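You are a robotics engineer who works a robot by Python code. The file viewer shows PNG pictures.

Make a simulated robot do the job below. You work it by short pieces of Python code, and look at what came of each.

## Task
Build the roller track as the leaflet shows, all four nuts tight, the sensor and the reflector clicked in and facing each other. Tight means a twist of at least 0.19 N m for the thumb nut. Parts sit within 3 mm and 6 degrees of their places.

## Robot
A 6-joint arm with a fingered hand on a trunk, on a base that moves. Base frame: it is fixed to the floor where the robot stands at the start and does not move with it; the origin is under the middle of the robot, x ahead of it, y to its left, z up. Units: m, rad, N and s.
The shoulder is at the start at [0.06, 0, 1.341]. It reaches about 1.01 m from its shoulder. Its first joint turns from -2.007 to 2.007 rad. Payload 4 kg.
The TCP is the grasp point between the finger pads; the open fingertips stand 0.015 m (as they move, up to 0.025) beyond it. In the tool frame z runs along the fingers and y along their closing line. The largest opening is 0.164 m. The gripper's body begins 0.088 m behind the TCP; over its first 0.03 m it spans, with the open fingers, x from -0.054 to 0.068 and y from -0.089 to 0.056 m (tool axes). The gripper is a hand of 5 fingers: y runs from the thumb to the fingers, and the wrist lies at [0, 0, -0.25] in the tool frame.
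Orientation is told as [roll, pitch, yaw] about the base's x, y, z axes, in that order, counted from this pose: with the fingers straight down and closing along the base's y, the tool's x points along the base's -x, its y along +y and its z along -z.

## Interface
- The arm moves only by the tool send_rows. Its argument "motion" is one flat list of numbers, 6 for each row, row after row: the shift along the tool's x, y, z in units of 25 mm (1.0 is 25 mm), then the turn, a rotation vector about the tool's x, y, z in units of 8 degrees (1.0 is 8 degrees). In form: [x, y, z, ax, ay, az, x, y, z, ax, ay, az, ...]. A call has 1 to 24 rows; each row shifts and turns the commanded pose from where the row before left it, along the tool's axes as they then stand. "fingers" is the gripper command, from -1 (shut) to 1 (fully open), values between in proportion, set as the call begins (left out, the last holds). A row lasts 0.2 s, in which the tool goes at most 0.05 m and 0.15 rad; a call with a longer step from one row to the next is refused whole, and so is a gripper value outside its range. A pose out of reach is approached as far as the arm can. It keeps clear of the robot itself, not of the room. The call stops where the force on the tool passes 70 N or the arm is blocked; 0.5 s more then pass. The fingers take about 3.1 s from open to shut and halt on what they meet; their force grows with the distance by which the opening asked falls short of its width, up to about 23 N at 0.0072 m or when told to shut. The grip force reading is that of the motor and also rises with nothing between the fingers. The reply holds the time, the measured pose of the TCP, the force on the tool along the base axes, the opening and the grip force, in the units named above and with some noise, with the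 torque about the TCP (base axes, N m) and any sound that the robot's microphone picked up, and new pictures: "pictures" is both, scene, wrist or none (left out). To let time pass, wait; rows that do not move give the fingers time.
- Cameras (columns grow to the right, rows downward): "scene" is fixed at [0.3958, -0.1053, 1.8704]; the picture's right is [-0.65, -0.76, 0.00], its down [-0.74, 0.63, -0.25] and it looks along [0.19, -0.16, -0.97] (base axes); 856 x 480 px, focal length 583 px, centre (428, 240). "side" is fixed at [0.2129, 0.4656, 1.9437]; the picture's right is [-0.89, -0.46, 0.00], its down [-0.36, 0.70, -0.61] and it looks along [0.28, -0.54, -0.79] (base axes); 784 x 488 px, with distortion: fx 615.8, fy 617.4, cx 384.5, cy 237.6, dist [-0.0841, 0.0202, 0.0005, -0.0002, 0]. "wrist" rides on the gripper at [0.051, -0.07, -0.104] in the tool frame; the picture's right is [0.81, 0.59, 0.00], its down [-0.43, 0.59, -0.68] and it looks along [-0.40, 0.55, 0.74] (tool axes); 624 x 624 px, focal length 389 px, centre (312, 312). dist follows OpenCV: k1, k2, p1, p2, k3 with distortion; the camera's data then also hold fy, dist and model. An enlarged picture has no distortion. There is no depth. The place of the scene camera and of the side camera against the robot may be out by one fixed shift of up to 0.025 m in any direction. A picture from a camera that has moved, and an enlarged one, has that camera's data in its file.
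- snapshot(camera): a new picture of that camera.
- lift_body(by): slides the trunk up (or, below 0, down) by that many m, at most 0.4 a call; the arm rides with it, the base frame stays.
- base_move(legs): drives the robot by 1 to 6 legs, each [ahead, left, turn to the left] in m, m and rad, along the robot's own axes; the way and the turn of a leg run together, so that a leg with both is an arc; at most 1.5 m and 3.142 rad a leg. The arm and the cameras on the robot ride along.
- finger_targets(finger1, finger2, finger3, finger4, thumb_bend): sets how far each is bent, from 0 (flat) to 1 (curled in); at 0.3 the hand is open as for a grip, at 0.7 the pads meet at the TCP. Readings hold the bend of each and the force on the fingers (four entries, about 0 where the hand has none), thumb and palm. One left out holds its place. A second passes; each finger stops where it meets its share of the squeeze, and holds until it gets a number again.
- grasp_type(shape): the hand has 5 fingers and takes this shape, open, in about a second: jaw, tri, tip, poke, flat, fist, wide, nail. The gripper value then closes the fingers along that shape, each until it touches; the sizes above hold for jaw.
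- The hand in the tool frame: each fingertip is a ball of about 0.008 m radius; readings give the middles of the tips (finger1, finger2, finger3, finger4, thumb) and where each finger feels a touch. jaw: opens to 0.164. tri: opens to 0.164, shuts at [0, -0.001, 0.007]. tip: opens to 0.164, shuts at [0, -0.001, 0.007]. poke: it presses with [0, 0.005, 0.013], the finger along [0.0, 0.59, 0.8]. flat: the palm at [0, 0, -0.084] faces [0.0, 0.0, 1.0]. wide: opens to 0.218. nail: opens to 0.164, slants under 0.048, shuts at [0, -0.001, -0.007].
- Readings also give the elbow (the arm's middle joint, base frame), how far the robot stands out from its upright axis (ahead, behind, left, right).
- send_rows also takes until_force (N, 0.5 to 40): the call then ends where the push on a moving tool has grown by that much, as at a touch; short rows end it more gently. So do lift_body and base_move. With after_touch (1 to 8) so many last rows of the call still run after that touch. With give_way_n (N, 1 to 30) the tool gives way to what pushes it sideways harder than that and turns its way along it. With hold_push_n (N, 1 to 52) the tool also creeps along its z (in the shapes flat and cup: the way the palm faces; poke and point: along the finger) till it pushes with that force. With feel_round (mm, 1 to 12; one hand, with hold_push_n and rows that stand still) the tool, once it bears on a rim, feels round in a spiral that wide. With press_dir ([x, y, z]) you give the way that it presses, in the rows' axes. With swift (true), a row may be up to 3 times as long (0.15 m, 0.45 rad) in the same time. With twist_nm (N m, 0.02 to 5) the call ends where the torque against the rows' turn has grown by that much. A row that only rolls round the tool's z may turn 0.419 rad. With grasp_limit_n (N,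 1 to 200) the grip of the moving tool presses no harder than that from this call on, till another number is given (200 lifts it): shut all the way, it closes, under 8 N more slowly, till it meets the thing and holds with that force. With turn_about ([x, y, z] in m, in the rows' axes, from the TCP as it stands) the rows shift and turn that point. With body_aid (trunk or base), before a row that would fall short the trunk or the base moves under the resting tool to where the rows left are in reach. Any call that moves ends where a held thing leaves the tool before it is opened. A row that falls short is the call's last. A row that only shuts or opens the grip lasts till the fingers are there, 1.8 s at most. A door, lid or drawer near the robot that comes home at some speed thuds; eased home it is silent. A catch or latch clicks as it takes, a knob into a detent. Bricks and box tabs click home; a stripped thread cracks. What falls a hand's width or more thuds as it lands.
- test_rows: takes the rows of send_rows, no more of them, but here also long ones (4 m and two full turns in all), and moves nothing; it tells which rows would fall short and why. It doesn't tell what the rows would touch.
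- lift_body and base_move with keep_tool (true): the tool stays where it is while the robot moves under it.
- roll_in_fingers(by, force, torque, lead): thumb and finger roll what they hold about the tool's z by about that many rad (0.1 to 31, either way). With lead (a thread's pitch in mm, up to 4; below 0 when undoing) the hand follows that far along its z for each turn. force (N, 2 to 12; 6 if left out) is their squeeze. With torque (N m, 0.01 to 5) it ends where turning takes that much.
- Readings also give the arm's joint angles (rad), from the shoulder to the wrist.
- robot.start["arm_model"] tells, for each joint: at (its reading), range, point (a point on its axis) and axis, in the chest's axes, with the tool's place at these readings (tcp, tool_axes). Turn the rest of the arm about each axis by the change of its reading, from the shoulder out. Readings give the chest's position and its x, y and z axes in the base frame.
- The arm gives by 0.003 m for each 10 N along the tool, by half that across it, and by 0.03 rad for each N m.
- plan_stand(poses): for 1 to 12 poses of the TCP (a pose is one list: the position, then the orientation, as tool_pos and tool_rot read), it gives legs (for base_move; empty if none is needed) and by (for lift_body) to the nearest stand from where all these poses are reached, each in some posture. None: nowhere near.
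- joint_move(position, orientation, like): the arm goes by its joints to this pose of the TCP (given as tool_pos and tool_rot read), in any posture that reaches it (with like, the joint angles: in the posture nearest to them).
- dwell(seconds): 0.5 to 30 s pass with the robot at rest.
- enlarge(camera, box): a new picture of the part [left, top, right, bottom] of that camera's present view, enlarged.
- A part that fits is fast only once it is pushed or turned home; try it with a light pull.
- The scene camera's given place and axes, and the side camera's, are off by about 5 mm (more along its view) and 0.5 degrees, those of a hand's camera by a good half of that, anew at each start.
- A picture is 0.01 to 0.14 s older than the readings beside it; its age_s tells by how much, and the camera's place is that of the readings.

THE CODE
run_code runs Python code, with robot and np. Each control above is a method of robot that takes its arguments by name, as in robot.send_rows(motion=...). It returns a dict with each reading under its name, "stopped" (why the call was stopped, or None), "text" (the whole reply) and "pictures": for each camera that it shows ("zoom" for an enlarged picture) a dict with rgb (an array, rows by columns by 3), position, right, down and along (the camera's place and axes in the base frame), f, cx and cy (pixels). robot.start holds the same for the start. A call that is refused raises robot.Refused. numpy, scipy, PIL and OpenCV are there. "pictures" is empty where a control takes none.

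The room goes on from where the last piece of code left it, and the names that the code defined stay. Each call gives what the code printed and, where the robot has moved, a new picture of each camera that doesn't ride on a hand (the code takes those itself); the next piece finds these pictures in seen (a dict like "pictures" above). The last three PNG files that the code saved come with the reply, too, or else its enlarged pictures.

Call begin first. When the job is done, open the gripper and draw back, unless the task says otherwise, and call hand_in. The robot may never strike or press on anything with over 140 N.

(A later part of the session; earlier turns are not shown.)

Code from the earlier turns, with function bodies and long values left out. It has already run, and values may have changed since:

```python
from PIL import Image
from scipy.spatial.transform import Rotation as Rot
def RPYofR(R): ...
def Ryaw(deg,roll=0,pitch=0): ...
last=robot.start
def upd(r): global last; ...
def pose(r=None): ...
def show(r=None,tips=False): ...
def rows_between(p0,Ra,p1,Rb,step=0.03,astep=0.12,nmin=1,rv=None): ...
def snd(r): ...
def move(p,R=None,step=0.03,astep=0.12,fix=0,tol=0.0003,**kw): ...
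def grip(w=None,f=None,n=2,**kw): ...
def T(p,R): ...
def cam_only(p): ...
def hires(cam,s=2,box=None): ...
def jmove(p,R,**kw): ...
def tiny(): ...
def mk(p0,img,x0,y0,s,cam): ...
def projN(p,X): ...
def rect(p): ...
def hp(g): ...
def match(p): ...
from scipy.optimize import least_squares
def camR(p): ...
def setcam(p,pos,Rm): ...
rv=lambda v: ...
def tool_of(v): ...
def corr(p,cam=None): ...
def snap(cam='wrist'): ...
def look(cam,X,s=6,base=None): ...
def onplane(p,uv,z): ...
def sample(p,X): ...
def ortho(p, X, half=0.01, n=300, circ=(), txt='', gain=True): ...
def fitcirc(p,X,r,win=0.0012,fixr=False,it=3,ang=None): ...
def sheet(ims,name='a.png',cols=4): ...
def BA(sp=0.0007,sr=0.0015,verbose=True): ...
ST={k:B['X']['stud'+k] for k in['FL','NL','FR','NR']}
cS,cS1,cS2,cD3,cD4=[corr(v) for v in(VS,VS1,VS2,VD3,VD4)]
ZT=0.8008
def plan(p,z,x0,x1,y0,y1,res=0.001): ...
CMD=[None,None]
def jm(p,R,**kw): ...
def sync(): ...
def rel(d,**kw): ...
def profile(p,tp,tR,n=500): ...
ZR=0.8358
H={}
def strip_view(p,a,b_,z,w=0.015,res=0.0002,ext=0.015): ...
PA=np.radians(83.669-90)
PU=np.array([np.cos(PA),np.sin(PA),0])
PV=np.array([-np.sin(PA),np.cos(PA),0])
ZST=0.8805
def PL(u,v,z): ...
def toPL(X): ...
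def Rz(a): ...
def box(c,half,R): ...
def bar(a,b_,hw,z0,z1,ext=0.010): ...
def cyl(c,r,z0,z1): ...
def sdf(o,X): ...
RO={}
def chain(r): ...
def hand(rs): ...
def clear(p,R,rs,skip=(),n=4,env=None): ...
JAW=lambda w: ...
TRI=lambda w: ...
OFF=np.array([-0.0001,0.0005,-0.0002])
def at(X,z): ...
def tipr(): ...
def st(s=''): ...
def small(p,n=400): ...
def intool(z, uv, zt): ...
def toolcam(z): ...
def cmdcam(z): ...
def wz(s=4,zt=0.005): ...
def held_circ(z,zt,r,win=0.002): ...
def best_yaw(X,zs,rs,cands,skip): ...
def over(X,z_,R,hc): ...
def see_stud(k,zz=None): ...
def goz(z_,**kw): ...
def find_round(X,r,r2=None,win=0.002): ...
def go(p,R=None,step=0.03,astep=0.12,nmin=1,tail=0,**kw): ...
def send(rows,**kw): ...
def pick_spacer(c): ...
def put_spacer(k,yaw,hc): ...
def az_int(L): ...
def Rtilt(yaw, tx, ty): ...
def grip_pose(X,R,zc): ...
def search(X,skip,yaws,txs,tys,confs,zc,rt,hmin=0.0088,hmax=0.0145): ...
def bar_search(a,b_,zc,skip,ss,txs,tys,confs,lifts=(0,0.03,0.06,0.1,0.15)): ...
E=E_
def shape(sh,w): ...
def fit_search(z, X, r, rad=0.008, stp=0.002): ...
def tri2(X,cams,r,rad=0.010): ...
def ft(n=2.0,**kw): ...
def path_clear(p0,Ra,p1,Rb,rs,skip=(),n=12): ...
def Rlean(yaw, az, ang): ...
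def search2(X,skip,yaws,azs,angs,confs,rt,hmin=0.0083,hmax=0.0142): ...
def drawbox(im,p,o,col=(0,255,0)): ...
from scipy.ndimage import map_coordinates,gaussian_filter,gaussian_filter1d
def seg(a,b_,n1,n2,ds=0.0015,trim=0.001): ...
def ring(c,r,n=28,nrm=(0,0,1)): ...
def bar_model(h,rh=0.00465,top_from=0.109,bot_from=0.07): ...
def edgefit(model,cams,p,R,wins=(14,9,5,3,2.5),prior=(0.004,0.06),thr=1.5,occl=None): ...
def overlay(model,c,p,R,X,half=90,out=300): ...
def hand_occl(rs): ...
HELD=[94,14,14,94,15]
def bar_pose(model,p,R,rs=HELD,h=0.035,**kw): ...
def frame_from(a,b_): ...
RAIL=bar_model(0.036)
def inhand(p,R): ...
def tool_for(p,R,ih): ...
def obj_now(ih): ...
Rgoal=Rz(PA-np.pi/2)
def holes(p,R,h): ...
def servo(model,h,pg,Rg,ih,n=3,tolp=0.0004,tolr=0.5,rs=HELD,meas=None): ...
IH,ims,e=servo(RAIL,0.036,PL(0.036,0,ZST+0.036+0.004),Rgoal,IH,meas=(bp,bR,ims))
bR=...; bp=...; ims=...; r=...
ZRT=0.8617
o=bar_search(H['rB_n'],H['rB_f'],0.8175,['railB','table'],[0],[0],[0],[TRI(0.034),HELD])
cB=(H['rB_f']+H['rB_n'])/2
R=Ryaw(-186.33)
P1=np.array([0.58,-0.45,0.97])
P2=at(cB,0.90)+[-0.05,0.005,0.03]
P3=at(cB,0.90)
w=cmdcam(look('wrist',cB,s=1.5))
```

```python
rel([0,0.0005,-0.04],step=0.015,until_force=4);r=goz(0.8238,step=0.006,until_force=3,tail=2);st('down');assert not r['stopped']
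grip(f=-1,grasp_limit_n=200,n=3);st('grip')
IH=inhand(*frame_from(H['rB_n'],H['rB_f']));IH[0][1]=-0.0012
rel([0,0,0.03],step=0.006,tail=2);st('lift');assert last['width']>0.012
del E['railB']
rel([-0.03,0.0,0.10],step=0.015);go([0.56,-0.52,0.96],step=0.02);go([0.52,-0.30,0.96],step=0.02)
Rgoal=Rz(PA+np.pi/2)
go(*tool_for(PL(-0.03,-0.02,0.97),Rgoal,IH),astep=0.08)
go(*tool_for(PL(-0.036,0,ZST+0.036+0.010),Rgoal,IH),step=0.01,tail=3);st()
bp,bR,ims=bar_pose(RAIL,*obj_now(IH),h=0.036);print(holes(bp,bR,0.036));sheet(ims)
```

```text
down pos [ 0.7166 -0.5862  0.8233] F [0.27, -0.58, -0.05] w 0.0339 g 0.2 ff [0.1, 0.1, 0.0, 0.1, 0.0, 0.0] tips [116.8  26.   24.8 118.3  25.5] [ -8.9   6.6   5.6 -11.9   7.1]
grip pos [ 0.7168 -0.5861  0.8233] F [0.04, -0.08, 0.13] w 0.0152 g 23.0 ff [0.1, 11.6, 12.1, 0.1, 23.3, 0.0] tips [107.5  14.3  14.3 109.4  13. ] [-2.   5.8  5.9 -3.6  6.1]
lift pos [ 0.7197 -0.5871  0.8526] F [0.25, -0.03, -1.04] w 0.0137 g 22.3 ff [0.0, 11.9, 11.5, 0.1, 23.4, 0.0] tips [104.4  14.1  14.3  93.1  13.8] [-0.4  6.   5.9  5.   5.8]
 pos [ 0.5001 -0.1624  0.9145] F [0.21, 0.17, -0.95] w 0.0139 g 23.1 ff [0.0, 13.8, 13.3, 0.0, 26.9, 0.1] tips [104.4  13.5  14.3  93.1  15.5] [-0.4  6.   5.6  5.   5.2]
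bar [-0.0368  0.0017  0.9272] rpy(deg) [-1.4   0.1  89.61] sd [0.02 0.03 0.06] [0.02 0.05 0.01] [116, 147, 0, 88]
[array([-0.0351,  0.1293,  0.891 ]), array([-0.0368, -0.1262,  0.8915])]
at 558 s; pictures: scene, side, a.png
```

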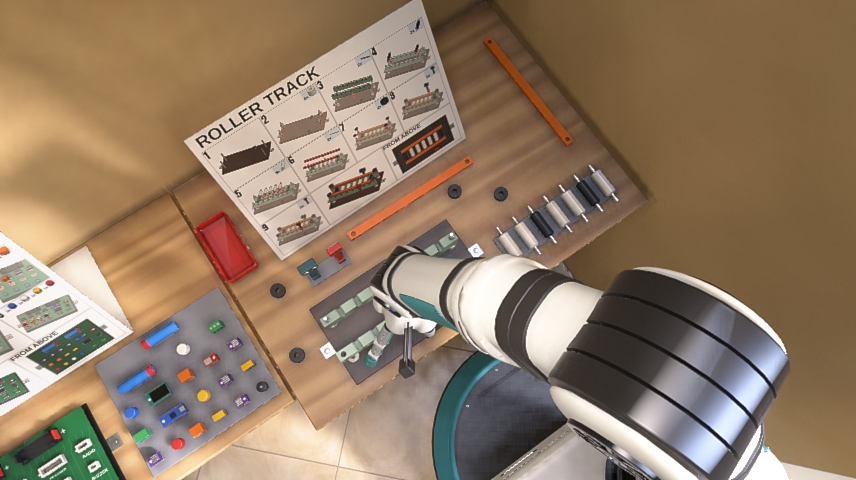

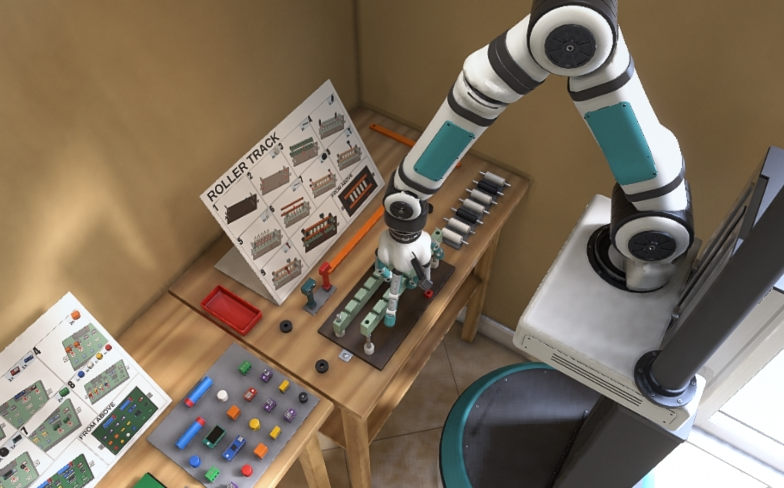

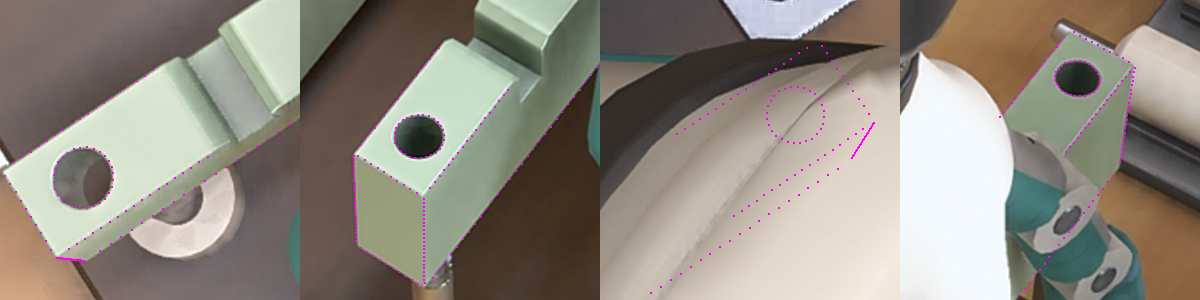

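```python
IH,ims,e=servo(RAIL,0.036,PL(-0.036,0,ZST+0.036+0.004),Rgoal,IH,meas=(bp,bR,ims),tolp=0.0007)
assert np.abs(e[:,:2]).max()<0.001
r=rel([0,0,-0.012],step=0.0015,until_force=4,tail=2);st('enter');assert not r['stopped']
bp,bR,ims=bar_pose(RAIL,*obj_now(IH),h=0.036);hh=np.array(holes(bp,bR,0.036));print(hh);assert hh[:,2].max()<0.876
r=rel([0,0,-0.040],step=0.004,until_force=5,tail=2);st('down');assert not r['stopped']
r=rel([0,0,-0.009],step=0.0015,until_force=4,tail=2);st('seat')
grip(w=0.034,n=3);st()
bp,bR,ims=bar_pose(RAIL,*obj_now(IH),h=0.036,rs=TRI(0.034));print(holes(bp,bR,0.036))
goz(0.95,step=0.012);sheet(ims)
E['railB']=bar(ST['NL'],ST['NR'],0.008,0.826,ZRT)
```

```text
hole errors mm [[0.93, 1.58, 6.54], [-0.8, 1.59, 6.98]] roll -1.4
bar [-0.0359 -0.0004  0.9205] rpy(deg) [ 0.17 -0.26 90.12] sd [0.02 0.02 0.05] [0.02 0.05 0.01] [118, 149, 0, 97]
  hole errors mm [[-0.22, -0.21, 0.59], [0.3, -0.21, -0.57]] roll 0.17
enter pos [ 0.4993 -0.1649  0.8967] F [-0.6, -0.27, -1.12] w 0.0138 g 23.2 ff [0.0, 13.7, 12.8, 0.0, 26.4, 0.0] tips [104.4  13.5  14.3  93.1  13.9] [-0.4  6.   5.6  5.   5.9]
bar [-0.0361  0.0002  0.9089] rpy(deg) [ 0.4  -0.5  90.03] sd [0.02 0.02 0.05] [0.02 0.05 0.01] [114, 150, 0, 93]
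[[-0.0364  0.1282  0.874 ]
 [-0.0362 -0.1273  0.8718]]
down pos [ 0.4998 -0.1658  0.8569] F [0.54, 0.01, -0.82] w 0.0139 g 23.4 ff [0.0, 13.4, 13.7, 0.0, 27.1, 0.1] tips [104.4  13.5  14.3  93.1  13.9] [-0.4  6.   5.6  5.   5.9]
STOP: stopped in row 9: the force on the tool changed by as much as was asked; th
seat pos [ 0.4998 -0.1653  0.8494] F [3.14, -1.72, 1.0] w 0.0138 g 22.8 ff [0.0, 12.7, 14.1, 0.0, 26.3, 0.0] tips [104.4  14.   14.3  93.1  13.9] [-0.4  6.   5.6  5.   5.9]
 pos [ 0.4999 -0.1652  0.8495] F [0.17, 0.07, 0.4] w 0.0353 g 0.0 ff [0.0, 0.1, 0.0, 0.0, 0.1, 0.1] tips [117.6  24.7  24.8 114.9  24.9] [-10.1   7.    6.5  -8.    6.7]
bar [-0.0365  0.0001  0.8615] rpy(deg) [-0.43 -0.1  90.07] sd [0.03 0.03 0.07] [0.03 0.05 0.01] [105, 132, 0, 75]
[array([-0.0364,  0.1279,  0.8258]), array([-0.036 , -0.1276,  0.8253])]
at 570 s; pictures: scene, side, a.png
```

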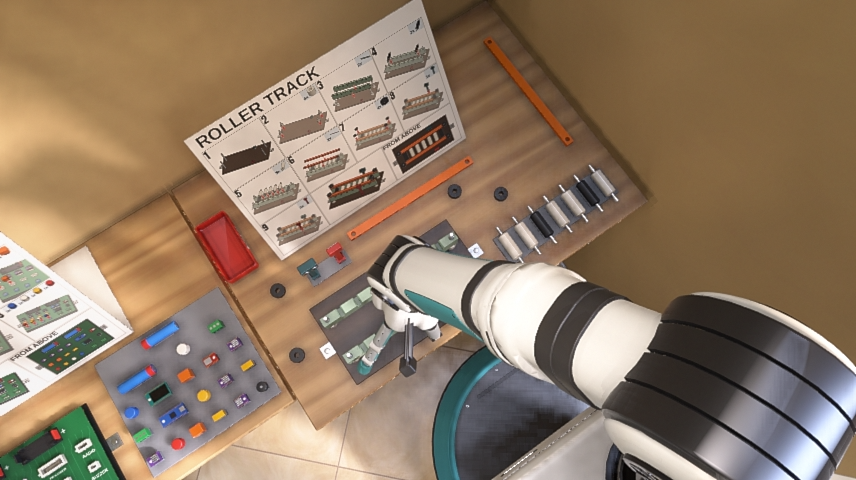

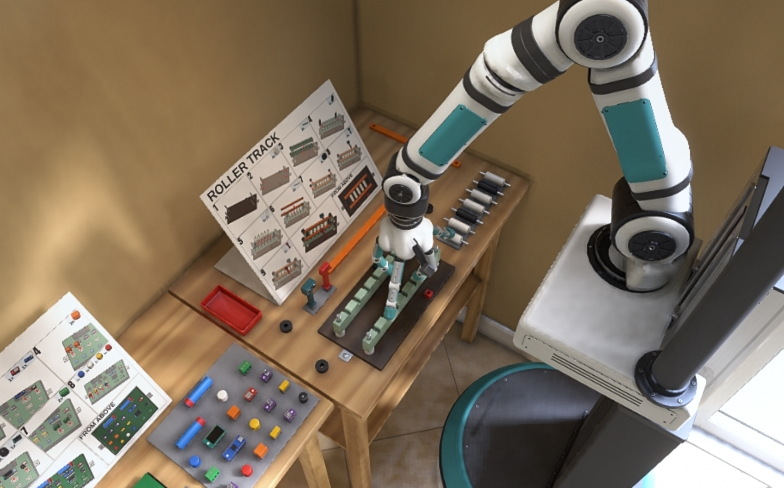

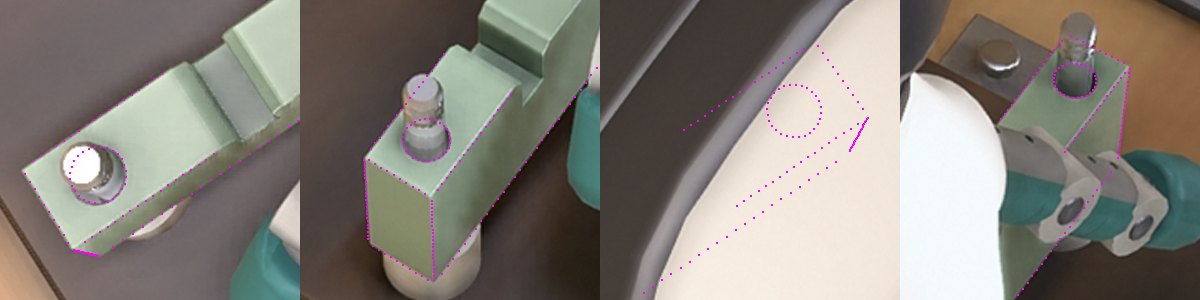

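```python
go([0.47,-0.33,0.95],Ryaw(-150));jm([0.455,-0.40,0.90],Ryaw(-150));upd(robot.dwell(seconds=0.5));st()
grip(w=0.09)
Wr=cmdcam(corr(hires('wrist',2)))
Image.fromarray(Wr['rgb'][:1000,124:1124]).save('a.png')
a,b_=RO[1];cc=(a+b_)/2
Image.fromarray(np.hstack([ortho(cS2,[*((RO[i][0]+RO[i][1])/2)[:2],0.815],0.05,500,txt=str(i)) for i in(1,4)])).save('b.png')
```

```text
pos [ 0.4565 -0.4005  0.8996] F [0.27, 0.09, 0.09] w 0.0353 g 0.0 ff [0.0, 0.0, 0.1, 0.0, 0.1, 0.1] tips [117.4  24.7  24.8 116.6  24.9] [-10.9   7.    6.5  -8.8   6.7]
at 576 s; pictures: scene, side, a.png, b.png
```

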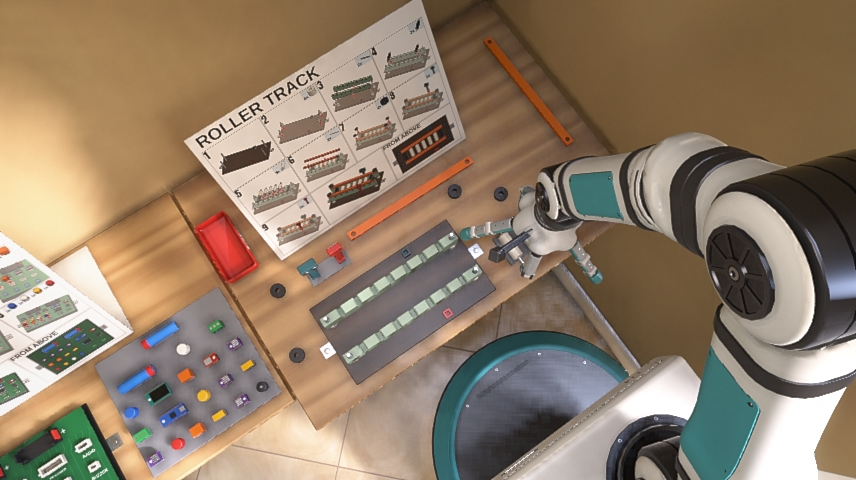

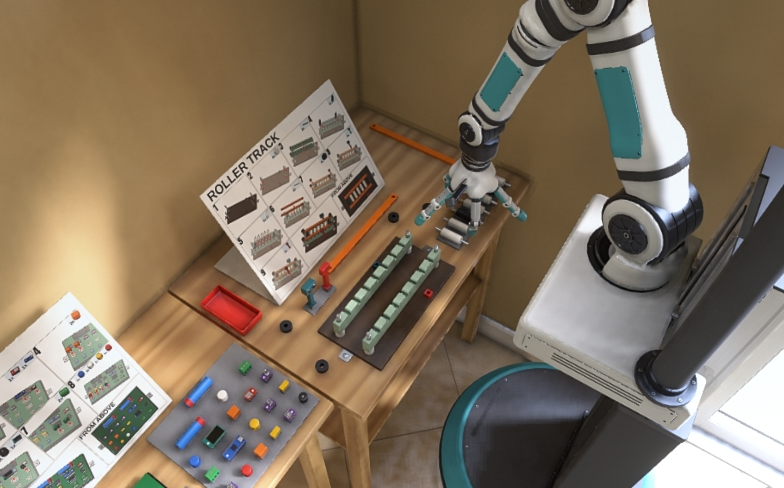

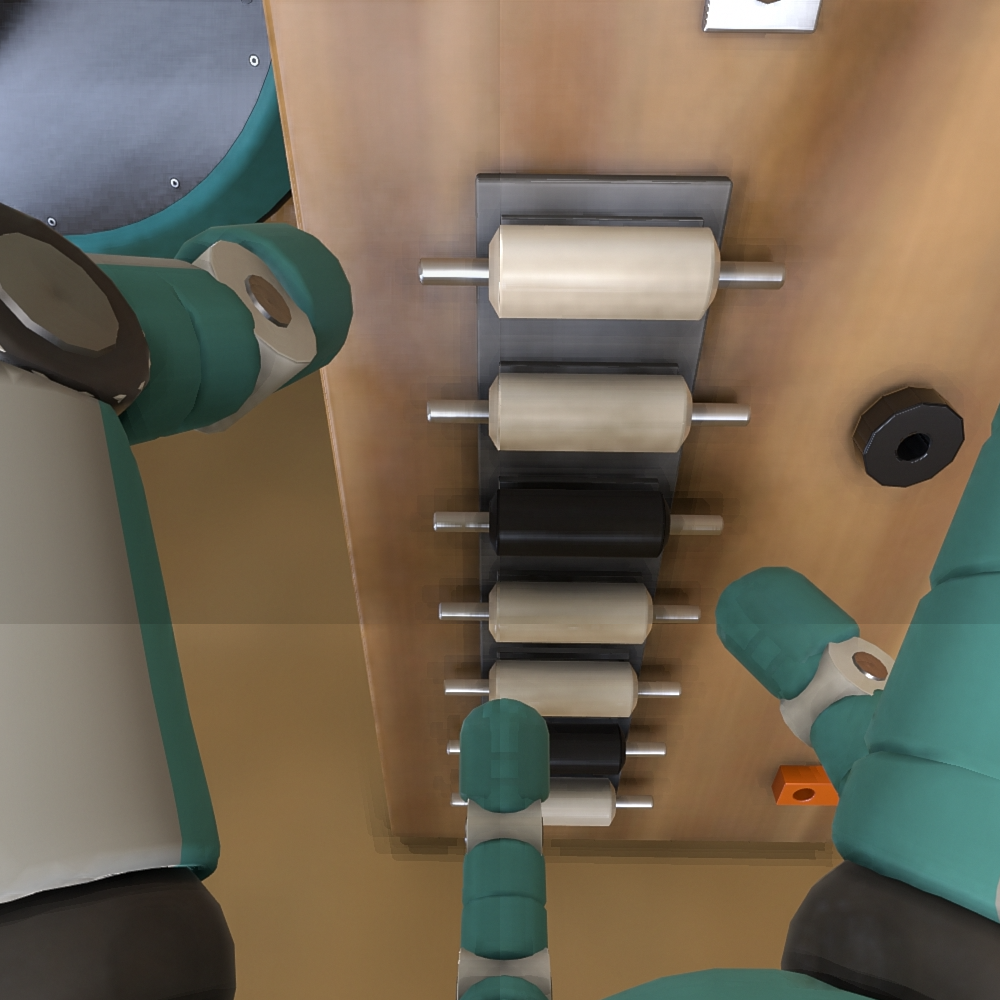

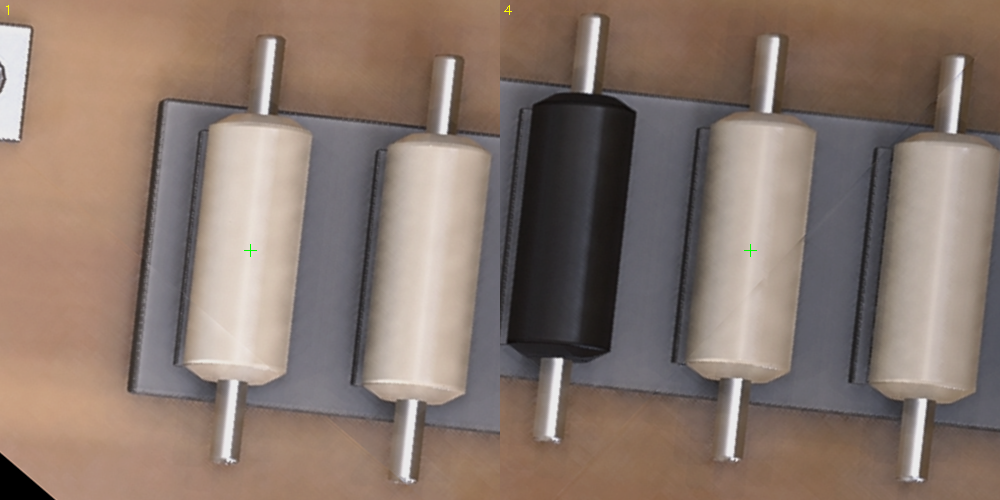

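```python
def roller_model(c,p,R):
    v=R.T@(c['position']-p);m=[]
    d=np.hypot(v[1],v[2]);vh=np.array([0,v[1],v[2]])/d;sh=np.cross([1,0,0],vh)
    for r_,x0,x1 in((0.010,-0.022,0.022),(0.0029,0.029,0.042),(0.0029,-0.042,-0.029)):
        for s in(-1,1):
            o=r_*(s*sh*np.sqrt(1-(r_/d)**2)+vh*r_/d)
            m+=seg(o+[x0,0,0],o+[x1,0,0],v,v,ds=0.001,trim=0)
    for sx in(-1,1):
        far=-np.sign(v[0]-sx*0.043)*sx  # end face turned away -> near rim is the outline
        for t in np.linspace(-0.9,0.9,7):
            o=0.0026*(np.sin(t)*sh+np.cos(t)*vh*far)
            m.append((o+[sx*0.043,0,0],np.cos(t)*sh-np.sin(t)*vh*far,v,v))
    return [np.array(x) for x in zip(*m)]
def edgefit_dyn(mf,cams,p,R,wins=(14,9,5,3,2.5),prior=(0.004,0.06),thr=1.5,occl=None,scale=None):
    p=np.array(p,float);p0=p.copy();Rp=R.copy()
    ims=[gaussian_filter(np.asarray(c['rgb'],np.float32),(0.8,0.8,0)) for c in cams]
    for win0 in wins:
        O_=[]
        for c,im in zip(cams,ims):
            P,Tn,N1,N2=mf(c,p,R)
            k_=max(1,c['f']/np.linalg.norm(c['position']-p)/3500);win=win0*k_
            X=p+P@R.T;v=c['position']-X;v/=np.linalg.norm(v,axis=1)[:,None]
            vis=(np.einsum('ij,ij->i',v,N1@R.T)>0.03)|(np.einsum('ij,ij->i',v,N2@R.T)>0.03)
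            if occl is not None: vis&=~occl(c,X)
            U=projN(c,X);t=projN(c,X+1e-4*Tn@R.T)-U;t/=np.linalg.norm(t,axis=1)[:,None]+1e-12;n=np.c_[-t[:,1],t[:,0]]
            Hh,Ww=im.shape[:2];vis&=(U[:,0]>16)&(U[:,0]<Ww-16)&(U[:,1]>16)&(U[:,1]<Hh-16)
            idx=np.where(vis)[0]
            if len(idx)==0: O_.append((c,np.zeros((0,3)),np.zeros((0,2)),np.zeros((0,2)),np.zeros(0)));continue
            s=np.arange(-win-1,win+1.01,0.25);pr=0
            for k in(-1.5,0,1.5):
                Q=U[idx,None]+n[idx,None]*s[None,:,None]+k*t[idx,None]-0.5
                pr=pr+np.stack([map_coordinates(im[...,ch],[Q[...,1],Q[...,0]],order=1) for ch in range(3)],-1)/3
            g=np.linalg.norm(np.gradient(gaussian_filter1d(pr,1.5,axis=1),0.25,axis=1),axis=2)
            gs=np.sqrt(g)*np.exp(-0.5*(s/(1.2*win))**2)
            j=gs[:,3:-3].argmax(1)+3;ar=np.arange(len(idx));gm=g[ar,j];ok=(gm>thr)&(gm>=g[ar,j-2])&(gm>=g[ar,j+2])
            O_.append((c,P[idx[ok]],(U[idx]+n[idx]*s[j][:,None])[ok],n[idx][ok],np.minimum(gm[ok]/6,1)/k_))
        def f(x):
            R_=rv(x[3:])@R;out=[np.einsum('ij,ij->i',projN(c,p+x[:3]+P@R_.T)-q,n)*w for c,P,q,n,w in O_ if len(P)]
            return np.concatenate(out+[(p+x[:3]-p0)/prior[0],Rot.from_matrix(R_@Rp.T).as_rotvec()/prior[1]])
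        s_=least_squares(f,np.zeros(6),loss='cauchy',f_scale=max(0.6,win0/5),x_scale=[1e-3]*3+[1e-2]*3)
        p=p+s_.x[:3];R=rv(s_.x[3:])@R
    J=s_.jac;sd=np.sqrt(np.diag(np.linalg.inv(J.T@J)))*0.5
    cnt=[int((abs(np.einsum('ij,ij->i',projN(c,p+P@R.T)-q,n)*w)<1).sum()) if len(P) else 0 for c,P,q,n,w in O_]
    return p,R,sd,cnt
RP={}
for i in range(1,8):
    a,b_=RO[i];p,R=frame_from(a,b_);p[2]=0.815
    p,R,sd,cnt=edgefit_dyn(roller_model,[cS2,cD4],p,R,wins=(6,4,3,2));RP[i]=frame_from(p-R[:,0]*0.04,p+R[:,0]*0.04);print(i,p,np.round(Rot.from_matrix(R).as_euler('xyz',degrees=True)[1:],2),np.round(sd[:3]*1e3,2),cnt)
print(robot.grasp_type.__doc__)
grip(w=0.025,n=3);st()
R=Ryaw(-186.3);p=RP[3][0]
go(at(p,0.90),R);jm(at(p,0.87)+R[:,1]*0.002,R);upd(robot.dwell(seconds=0.5))
def roller_look(p,R,rs,cams=('wrist','side','scene'),**kw):
    cs_=[(cmdcam(look(c,p,s=2)) if c=='wrist' else look(c,p)) for c in cams]
    p2,R2,sd,cnt=edgefit_dyn(roller_model,cs_,p,R,occl=hand_occl(rs),**kw)
    print('roller',toPL(p2),'d',np.round((toPL(p2)-toPL(p))*1e3,2),'pitch,yaw',np.round(Rot.from_matrix(Rz(-PA)@frame_from(p2,p2+R2[:,0])[1]).as_euler('xyz',degrees=True)[1:],2),'sd',np.round(sd[:3]*1e3,2),cnt)
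    return p2,R2,[overlay(roller_model(c,p2,R2),c,p2,R2,p2,0.055*c['f']/np.linalg.norm(c['position']-p2),400) for c in cs_]
p2,R2,ims=roller_look(*RP[3],TRI(0.025),cams=('wrist',),prior=(0.002,0.01));sheet(ims+[small(look('side',p))])
```

```text
1 [ 0.4785 -0.38    0.8165] [ 0.05 -6.31] [0.06 0.03 0.06] [129, 133]
2 [ 0.4747 -0.4158  0.8163] [ 0.1  -6.29] [0.07 0.03 0.07] [108, 119]
3 [ 0.4707 -0.4515  0.816 ] [ 0.08 -6.34] [0.06 0.03 0.06] [146, 121]
4 [ 0.4668 -0.4873  0.8159] [ 0.04 -6.28] [0.07 0.04 0.08] [94, 76]
5 [ 0.4628 -0.5242  0.8159] [-0.04 -6.24] [0.07 0.04 0.07] [142, 121]
6 [ 0.459  -0.5589  0.8155] [ 0.05 -6.27] [0.07 0.04 0.07] [139, 122]
7 [ 0.4549 -0.5945  0.816 ] [-0.73 -5.85] [0.06 0.05 0.09] [118, 74]
None
 pos [ 0.4565 -0.4005  0.8996] F [0.03, 0.12, 0.0] w 0.0232 g 0.0 ff [0.1, 0.0, 0.0, 0.1, 0.0, 0.0] tips [117.5  19.8  20.4 115.8  19.8] [-10.2   6.8   5.8  -8.5   6.7]
roller [-0.0307 -0.2873  0.8145] d [-0.04  0.86 -1.48] pitch,yaw [0.13 0.13] sd [0.07 0.14 0.32] [88]
at 581 s; pictures: scene, side, a.png
```

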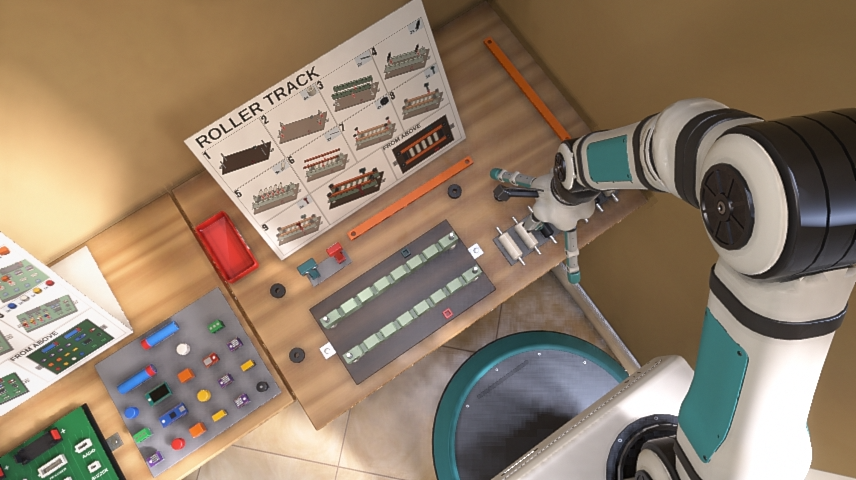

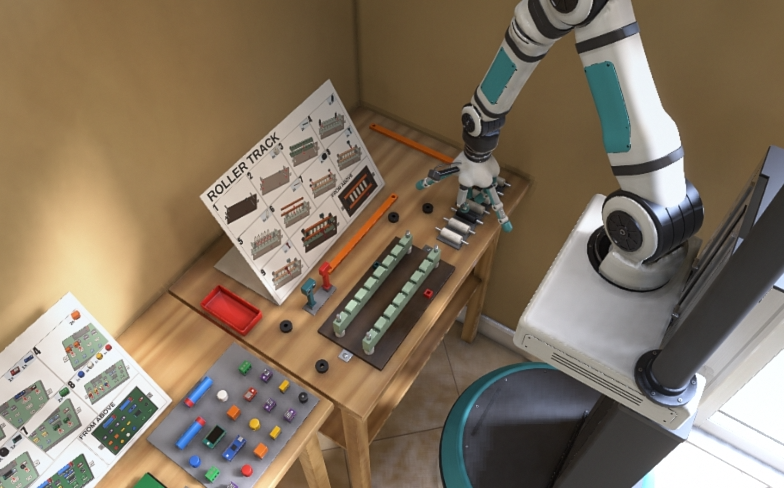

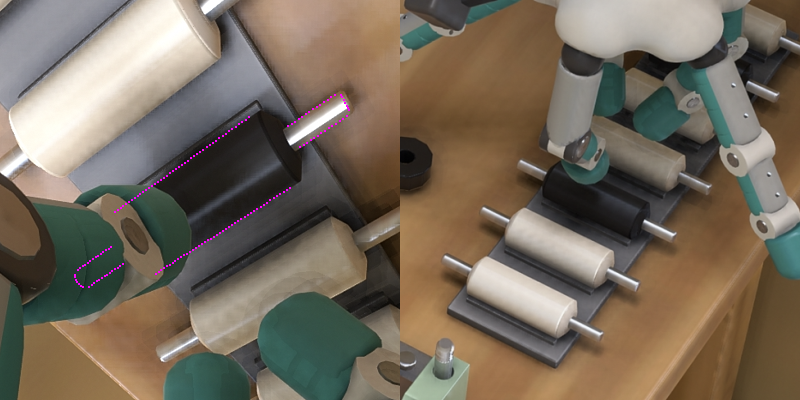

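```python
ZRO=0.816
PRI=(np.array([0.003,0.003,0.00001]),0.003)
def roller_at(i): return np.array([RP[i][0][0],RP[i][0][1],ZRO]),RP[i][1]
p,Rr_=roller_at(3);R=Ryaw(-186.3)
go(at(p,0.846)+R[:,1]*0.002+0.001*PV,step=0.008,tail=3)
p2,R2,ims=roller_look(p,Rr_,TRI(0.024),cams=('wrist',),prior=PRI,wins=(9,5,3,2))
go(at(p2,0.846)+R[:,1]*0.002,tail=2)
r=goz(0.8245,step=0.0015,until_force=2.5,tail=3);st('down')
p3,R3_,im2=roller_look(p2,Rr_,TRI(0.024),cams=('wrist',),prior=PRI,wins=(9,5,3,2));print('in tool',CMD[1].T@(p3-CMD[0]-OFF))
sheet(ims+im2+[small(look('side',p))])
```

```text
roller [-0.0294 -0.2871  0.816 ] d [ 1.25  1.05 -0.  ] pitch,yaw [ 0.06 -0.03] sd [0.05 0.02 0.01] [95]
STOP: stopped in row 15: the force on the tool changed by as much as was asked; t
down pos [ 0.4708 -0.4528  0.8275] F [-0.7, 1.7, 1.3] w 0.0234 g 0.0 ff [0.0, 1.4, 1.6, 0.0, 0.1, 0.0] tips [117.9  20.3  20.4 117.8  19.8] [-11.6   6.2   6.3  -9.2   6.7]
roller [-0.0295 -0.2864  0.816 ] d [-0.13  0.68 -0.  ] pitch,yaw [-1.44  0.88] sd [0.05 0.02 0.01] [120]
in tool [-0.0001 -0.0027  0.0115]
at 587 s; pictures: scene, side, a.png
```

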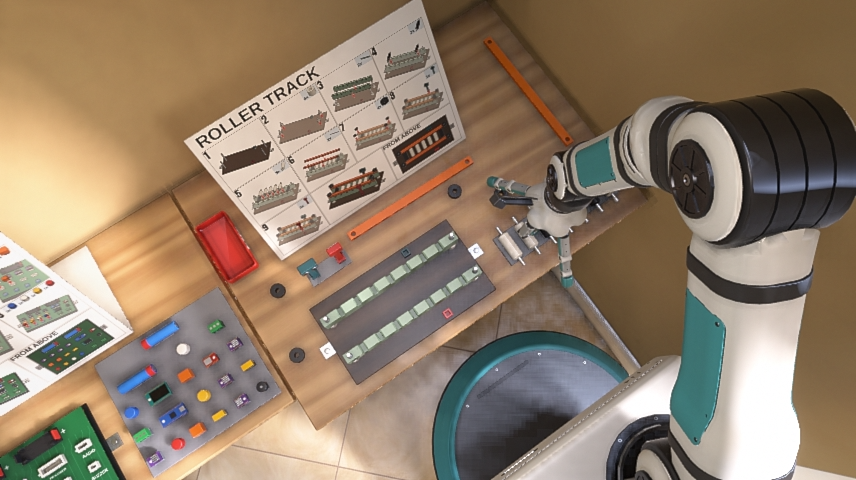

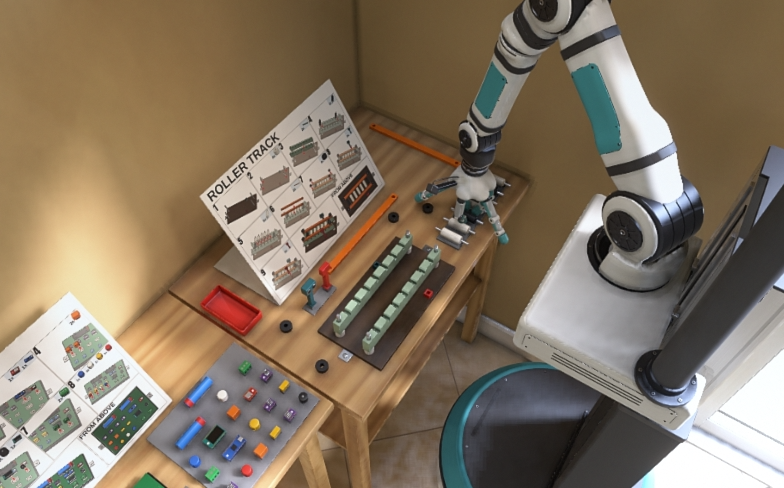

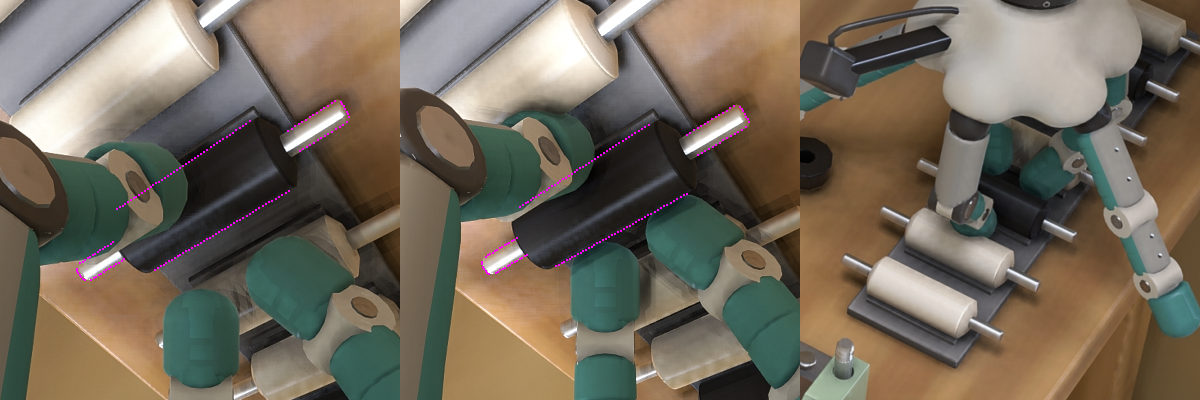

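```python
rel(0.0008*PV+[0,0,-0.001],tail=2);st()
grip(f=-1,grasp_limit_n=8,n=3);st('grip')
rel([0,0,0.012],step=0.003,tail=2);st('lift')
IH=inhand(np.array([*p3[:2],ZRO+0.012]),Rr_)
rel([0,0,0.04],step=0.008,tail=2);st('lift')
pp,Rp_=obj_now(IH)
p4,R4,ims=roller_look(pp,Rp_,[110,16,16,110,16],cams=('wrist','side'));print('in tool',CMD[1].T@(p4-CMD[0]-OFF))
sheet(ims+[small(look('side',p,s=4))])
```

```text
pos [ 0.472  -0.4535  0.827 ] F [0.34, 0.51, 2.57] w 0.0243 g 0.0 ff [0.0, 1.2, 1.1, 0.1, 0.8, 0.0] tips [117.9  20.   20.4 117.8  19.3] [-11.6   6.6   6.7  -9.2   5.3]
grip pos [ 0.471  -0.4536  0.8255] F [-0.19, -0.48, 0.79] w 0.0182 g 8.1 ff [0.0, 3.6, 4.8, 0.0, 6.9, 0.0] tips [94.9 17.4 17.3 98.  15.8] [5.9 5.7 6.7 4.3 5.1]
lift pos [ 0.4724 -0.4526  0.8379] F [0.29, -0.28, -0.5] w 0.0178 g 7.4 ff [0.1, 3.4, 3.6, 0.0, 7.1, 0.0] tips [93.4 17.6 16.5 93.2 15.8] [4.7 7.4 6.1 4.8 5.1]
lift pos [ 0.4721 -0.4533  0.8791] F [0.14, 0.37, 0.01] w 0.0182 g 7.8 ff [0.0, 3.8, 3.7, 0.1, 7.5, 0.0] tips [93.4 16.5 16.  93.2 15.8] [4.7 5.6 7.4 4.8 5.1]
roller [-0.0304 -0.2835  0.8716] d [-0.87  2.88  3.59] pitch,yaw [-0.13 -0.75] sd [0.08 0.17 0.27] [53, 31]
in tool [-0.001  -0.0048  0.0069]
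at 593 s; pictures: scene, side, a.png
```

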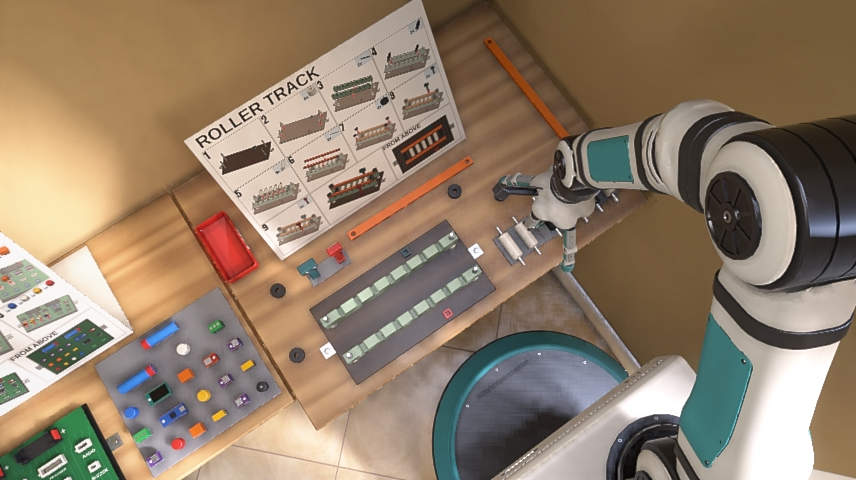

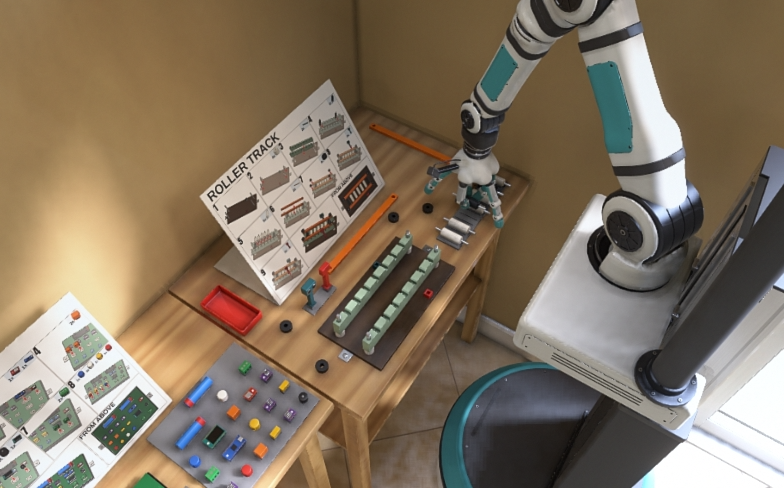

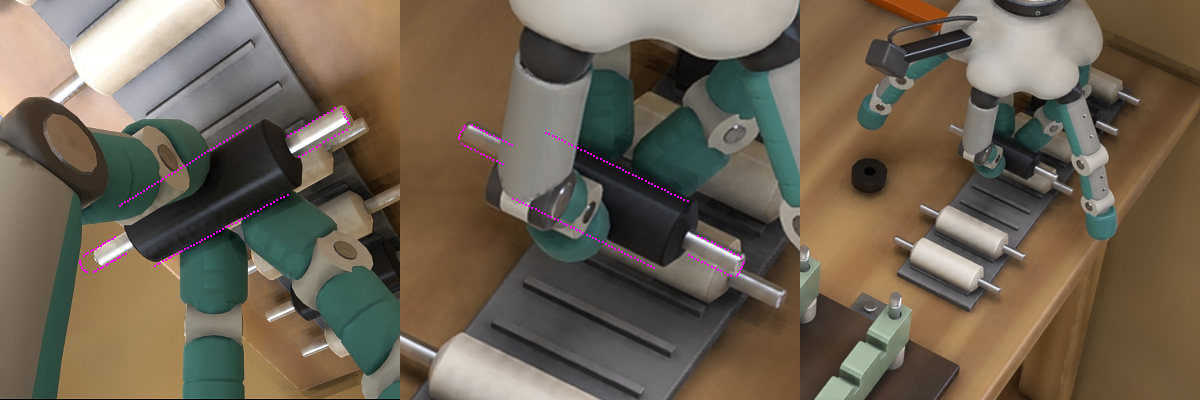

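```python
def roller_inhand(z0=0.010):
    z=wz(2,0.01);c=cmdcam(z);best=None
    t=np.array(last['fingertips']);y0=(t[4,1]+(t[1,1]+t[2,1])/2)/2
    oc=hand_occl([94,16.5,16.5,94,16])
    for dx in(-0.002,0,0.002):
        for dz in(-0.002,0,0.002):
            p=CMD[0]+OFF+CMD[1]@np.array([dx,y0,z0+dz]);R=CMD[1]@np.diag([1.,-1,-1])
            o=edgefit_dyn(roller_model,[c],p,R,occl=oc,wins=(4,3,2),prior=(0.001,0.02))
            if best is None or o[3][0]>best[3][0]: best=o
    p,R=best[:2];R=frame_from(p,p+R[:,0])[1]
    ih=(CMD[1].T@(p-CMD[0]-OFF),CMD[1].T@R);print('roller in tool',np.round(ih[0]*1e3,2),'axis',np.round(ih[1][:,0],3),best[3],'y0',y0)
    return ih,overlay(roller_model(c,p,R),c,p,R,p,0.05*c['f']/np.linalg.norm(c['position']-p),400)
ih,im=roller_inhand()
for i in range(1,8): E['rol%d'%i]=bar(RP[i][0]-RP[i][1][:,0]*0.043,RP[i][0]+RP[i][1][:,0]*0.043,0.010,ZT,0.826,ext=-0.016)
del E['rol3']
for v in(0.102,0.068,0.034,0,-0.034,-0.068,-0.102):
    for yaw in(-186.33,-6.33):
        print(v,yaw,min(clear(PL(0,v,z_),Ryaw(yaw),rs,n=2) for z_ in(0.866,0.88,0.90) for rs in(TRI(0.028),[93,16,16,93,16])))
sheet([im])
```

```text
roller in tool [-0.13 -1.67 12.11] axis [ 1.     0.004 -0.018] [106] y0 -0.0015000000000000005
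0.102 -186.33 [(3.7, 'railA', 'f2.2'), (3.7, 'railB', 'f3.2')]
0.102 -6.33 [(-2.3, 'refl', 'f4.2'), (1.0, 'studFL', 'f3.1')]
0.068 -186.33 [(-3.1, 'sens', 'f1.2'), (3.7, 'railA', 'f2.2')]
0.068 -6.33 [(0.8, 'refl', 'f4.2'), (3.7, 'railA', 'f3.2')]
0.034 -186.33 [(-1.1, 'refl', 'f1.2'), (3.7, 'railA', 'f2.2')]
0.034 -6.33 [(3.7, 'railA', 'f3.2'), (3.7, 'railB', 'f2.2')]
0 -186.33 [(-2.0, 'refl', 'f1.2'), (3.7, 'railA', 'f2.2')]
0 -6.33 [(3.7, 'railA', 'f3.2'), (3.7, 'railB', 'f2.2')]
-0.034 -186.33 [(3.6, 'railA', 'f2.2'), (3.6, 'railB', 'f3.2')]
-0.034 -6.33 [(3.7, 'railA', 'f3.2'), (3.7, 'railB', 'f2.2')]
-0.068 -186.33 [(3.6, 'railA', 'f2.2'), (3.6, 'railB', 'f3.2')]
-0.068 -6.33 [(3.6, 'railA', 'f3.2'), (3.6, 'railB', 'f2.2')]
-0.102 -186.33 [(1.0, 'studFR', 'f2.1'), (1.0, 'studNR', 'f3.1')]
-0.102 -6.33 [(3.6, 'railA', 'f3.2'), (3.6, 'railB', 'f2.2')]
at 593 s; pictures: a.png
```

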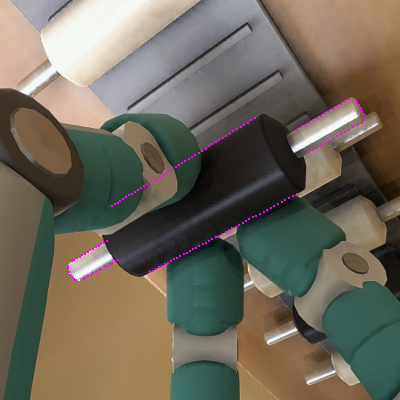

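```python
def track_model():
    m=[];edges=[-0.13775]+[x for k in range(-3,4) for x in(k*0.034-0.0057,k*0.034+0.0057)]+[0.13775]
    for u in(-0.036,0.036):
        for k in range(8):
            a,b_=edges[2*k],edges[2*k+1]
            for s in(-1,1):
                m+=seg([u+s*0.008,a,0],[u+s*0.008,b_,0],[0,0,1],[s,0,0],ds=0.002,trim=0.002)
        for k in range(-3,4):
            for s in(-1,1):
                v=k*0.034+s*0.0037
                # chamfer lower edge (silhouette when the slot wall faces away), slot edges on the side faces
                m+=seg([u-0.008,v,-0.002],[u+0.008,v,-0.002],[0,-s*0.7,0.7],[0,-s,0],ds=0.0015,trim=0.002)
                for su in(-1,1): m+=seg([u+su*0.008,v,-0.003],[u+su*0.008,v,-0.011],[su,0,0],[su,0,0],ds=0.0015)
    return [np.array(x) for x in zip(*m)]
TRACK=track_model()
def track_look(rs,X,s=1.6):
    z=cmdcam(look('wrist',X,s=s))
    p0=PL(0,0,ZRT);R0_=Rz(PA)
    # fit about a point near the hand
    off=R0_.T@(np.array([X[0],X[1],ZRT])-p0);m=[TRACK[0]-off]+TRACK[1:]
    p,R,sd,cnt=edgefit_dyn(lambda c,p,R:m,[z],p0+R0_@off,R0_,wins=(9,6,4,2.5),prior=(0.001,0.003),occl=hand_occl(rs))
    d=p-(p0+R0_@off);print('track seen off by',np.round(R0_.T@d*1e3,2),'rot',np.round(np.degrees(Rot.from_matrix(R0_.T@R).as_rotvec()),2),cnt)
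    return d,overlay(m,z,p,R,X,300,600),z
def roller_tool(v,zc,yaw,ih,d=np.zeros(3)):
    R=Ryaw(yaw);ax=R@ih[1][:,0];ax=ax*np.sign(ax@PU)
    c_=np.cross(ax,PU);R=rv(c_)@R
    return PL(0,v,zc)+d-R@ih[0]-OFF,R
goz(0.93,step=0.015)
v=0.102;yaw=-186.33
go(*roller_tool(v,0.92,yaw,ih),step=0.025);jm(*roller_tool(v,0.895,yaw,ih));go(*roller_tool(v,ZRT+0.008,yaw,ih),step=0.008,until_force=3,tail=3);st()
d,im,z=track_look([94,16,16,94,16],PL(0,v,ZRT))
sheet([im,small(look('side',PL(0,v,ZRT)),600)])
```

```text
pos [ 0.5445 -0.0697  0.883 ] F [0.07, 0.04, -0.34] w 0.0182 g 8.0 ff [0.0, 3.8, 4.5, 0.0, 7.4, 0.0] tips [93.4 16.6 16.  93.2 15.8] [4.7 6.1 7.4 4.8 5.1]
track seen off by [ 0.28  1.58 -0.99] rot [0.16 0.04 0.21] [224]
at 601 s; pictures: scene, side, a.png
```

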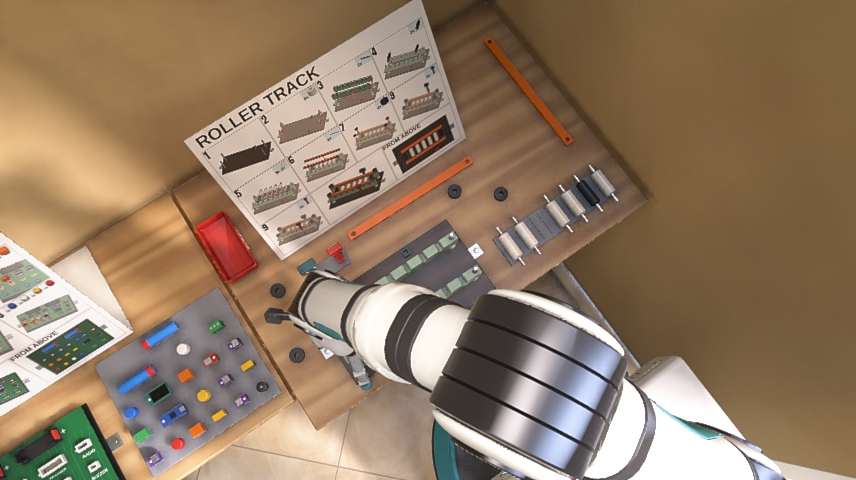

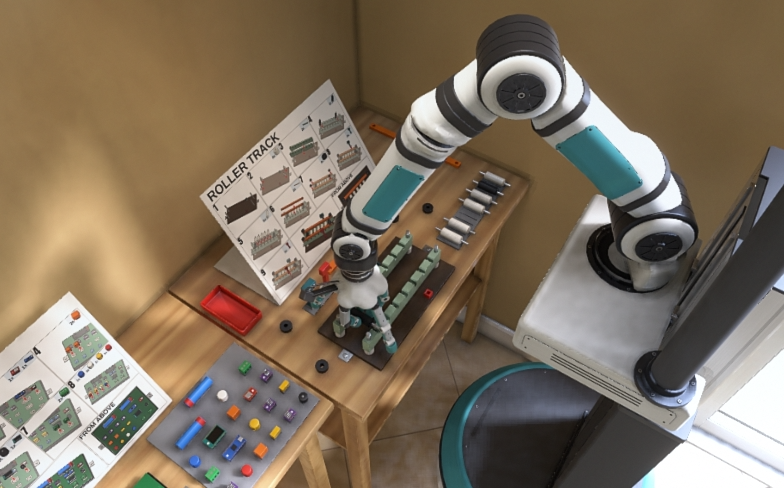

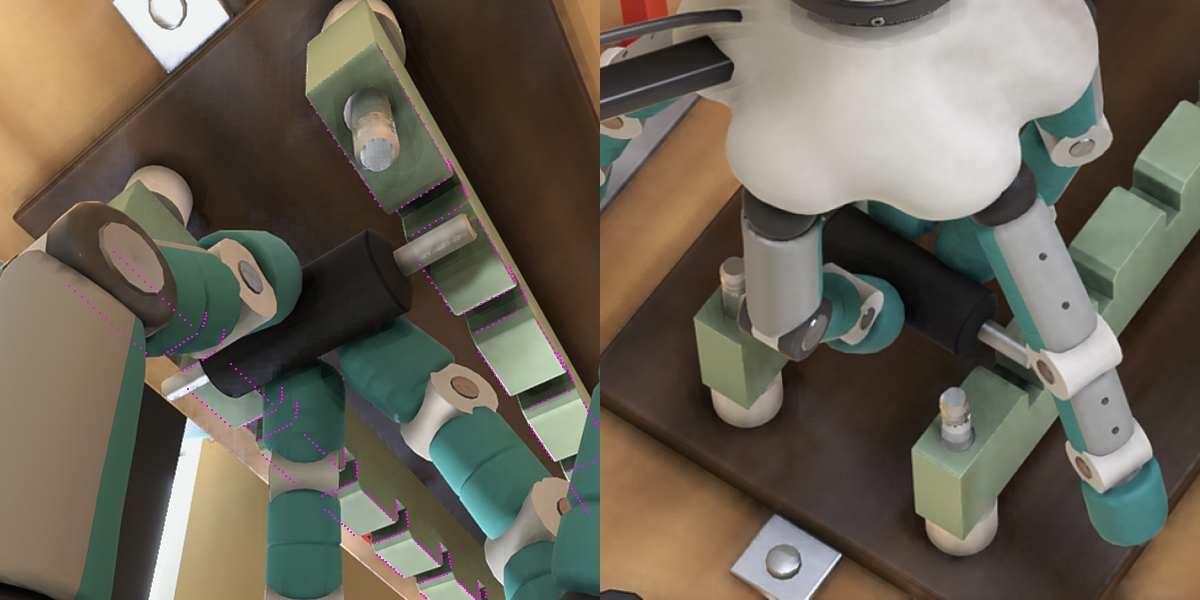

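```python
go(*roller_tool(v,ZRT+0.006,yaw,ih,d),nmin=2,tail=1)
r=rel([0,0,-0.018],step=0.0015,until_force=2.5,tail=2);st('seat');print('axle z',(CMD[0]+OFF+CMD[1]@ih[0])[2]-d[2])
ims=[small(wz(2,0.01))]
if (CMD[0]+OFF+CMD[1]@ih[0])[2]-d[2]<ZRT-0.005:
    grip(w=0.027,n=3);st();ims.append(small(wz(2,0.01)));goz(0.90,step=0.008,until_force=4);goz(0.94)
    ims.append(small(look('side',PL(0,v,ZRT))))
sheet(ims)
```

```text
STOP: stopped in row 12: the force on the tool changed by as much as was asked; t
seat pos [ 0.5455 -0.0678  0.865 ] F [-0.5, 0.0, 1.1] w 0.0185 g 7.8 ff [0.1, 3.8, 4.3, 0.0, 7.5, 0.1] tips [93.4 16.8 15.5 93.2 15.8] [4.7 5.8 5.7 4.8 5.1]
axle z 0.8538768657882322
 pos [ 0.5454 -0.0679  0.8649] F [-0.01, -0.12, 0.45] w 0.0275 g 0.0 ff [0.0, 0.1, 0.1, 0.0, 0.0, 0.1] tips [114.5  21.1  21.2 118.5  21.1] [ -6.6   5.8   7.4 -11.5   5.7]
at 610 s; pictures: scene, side, a.png
```

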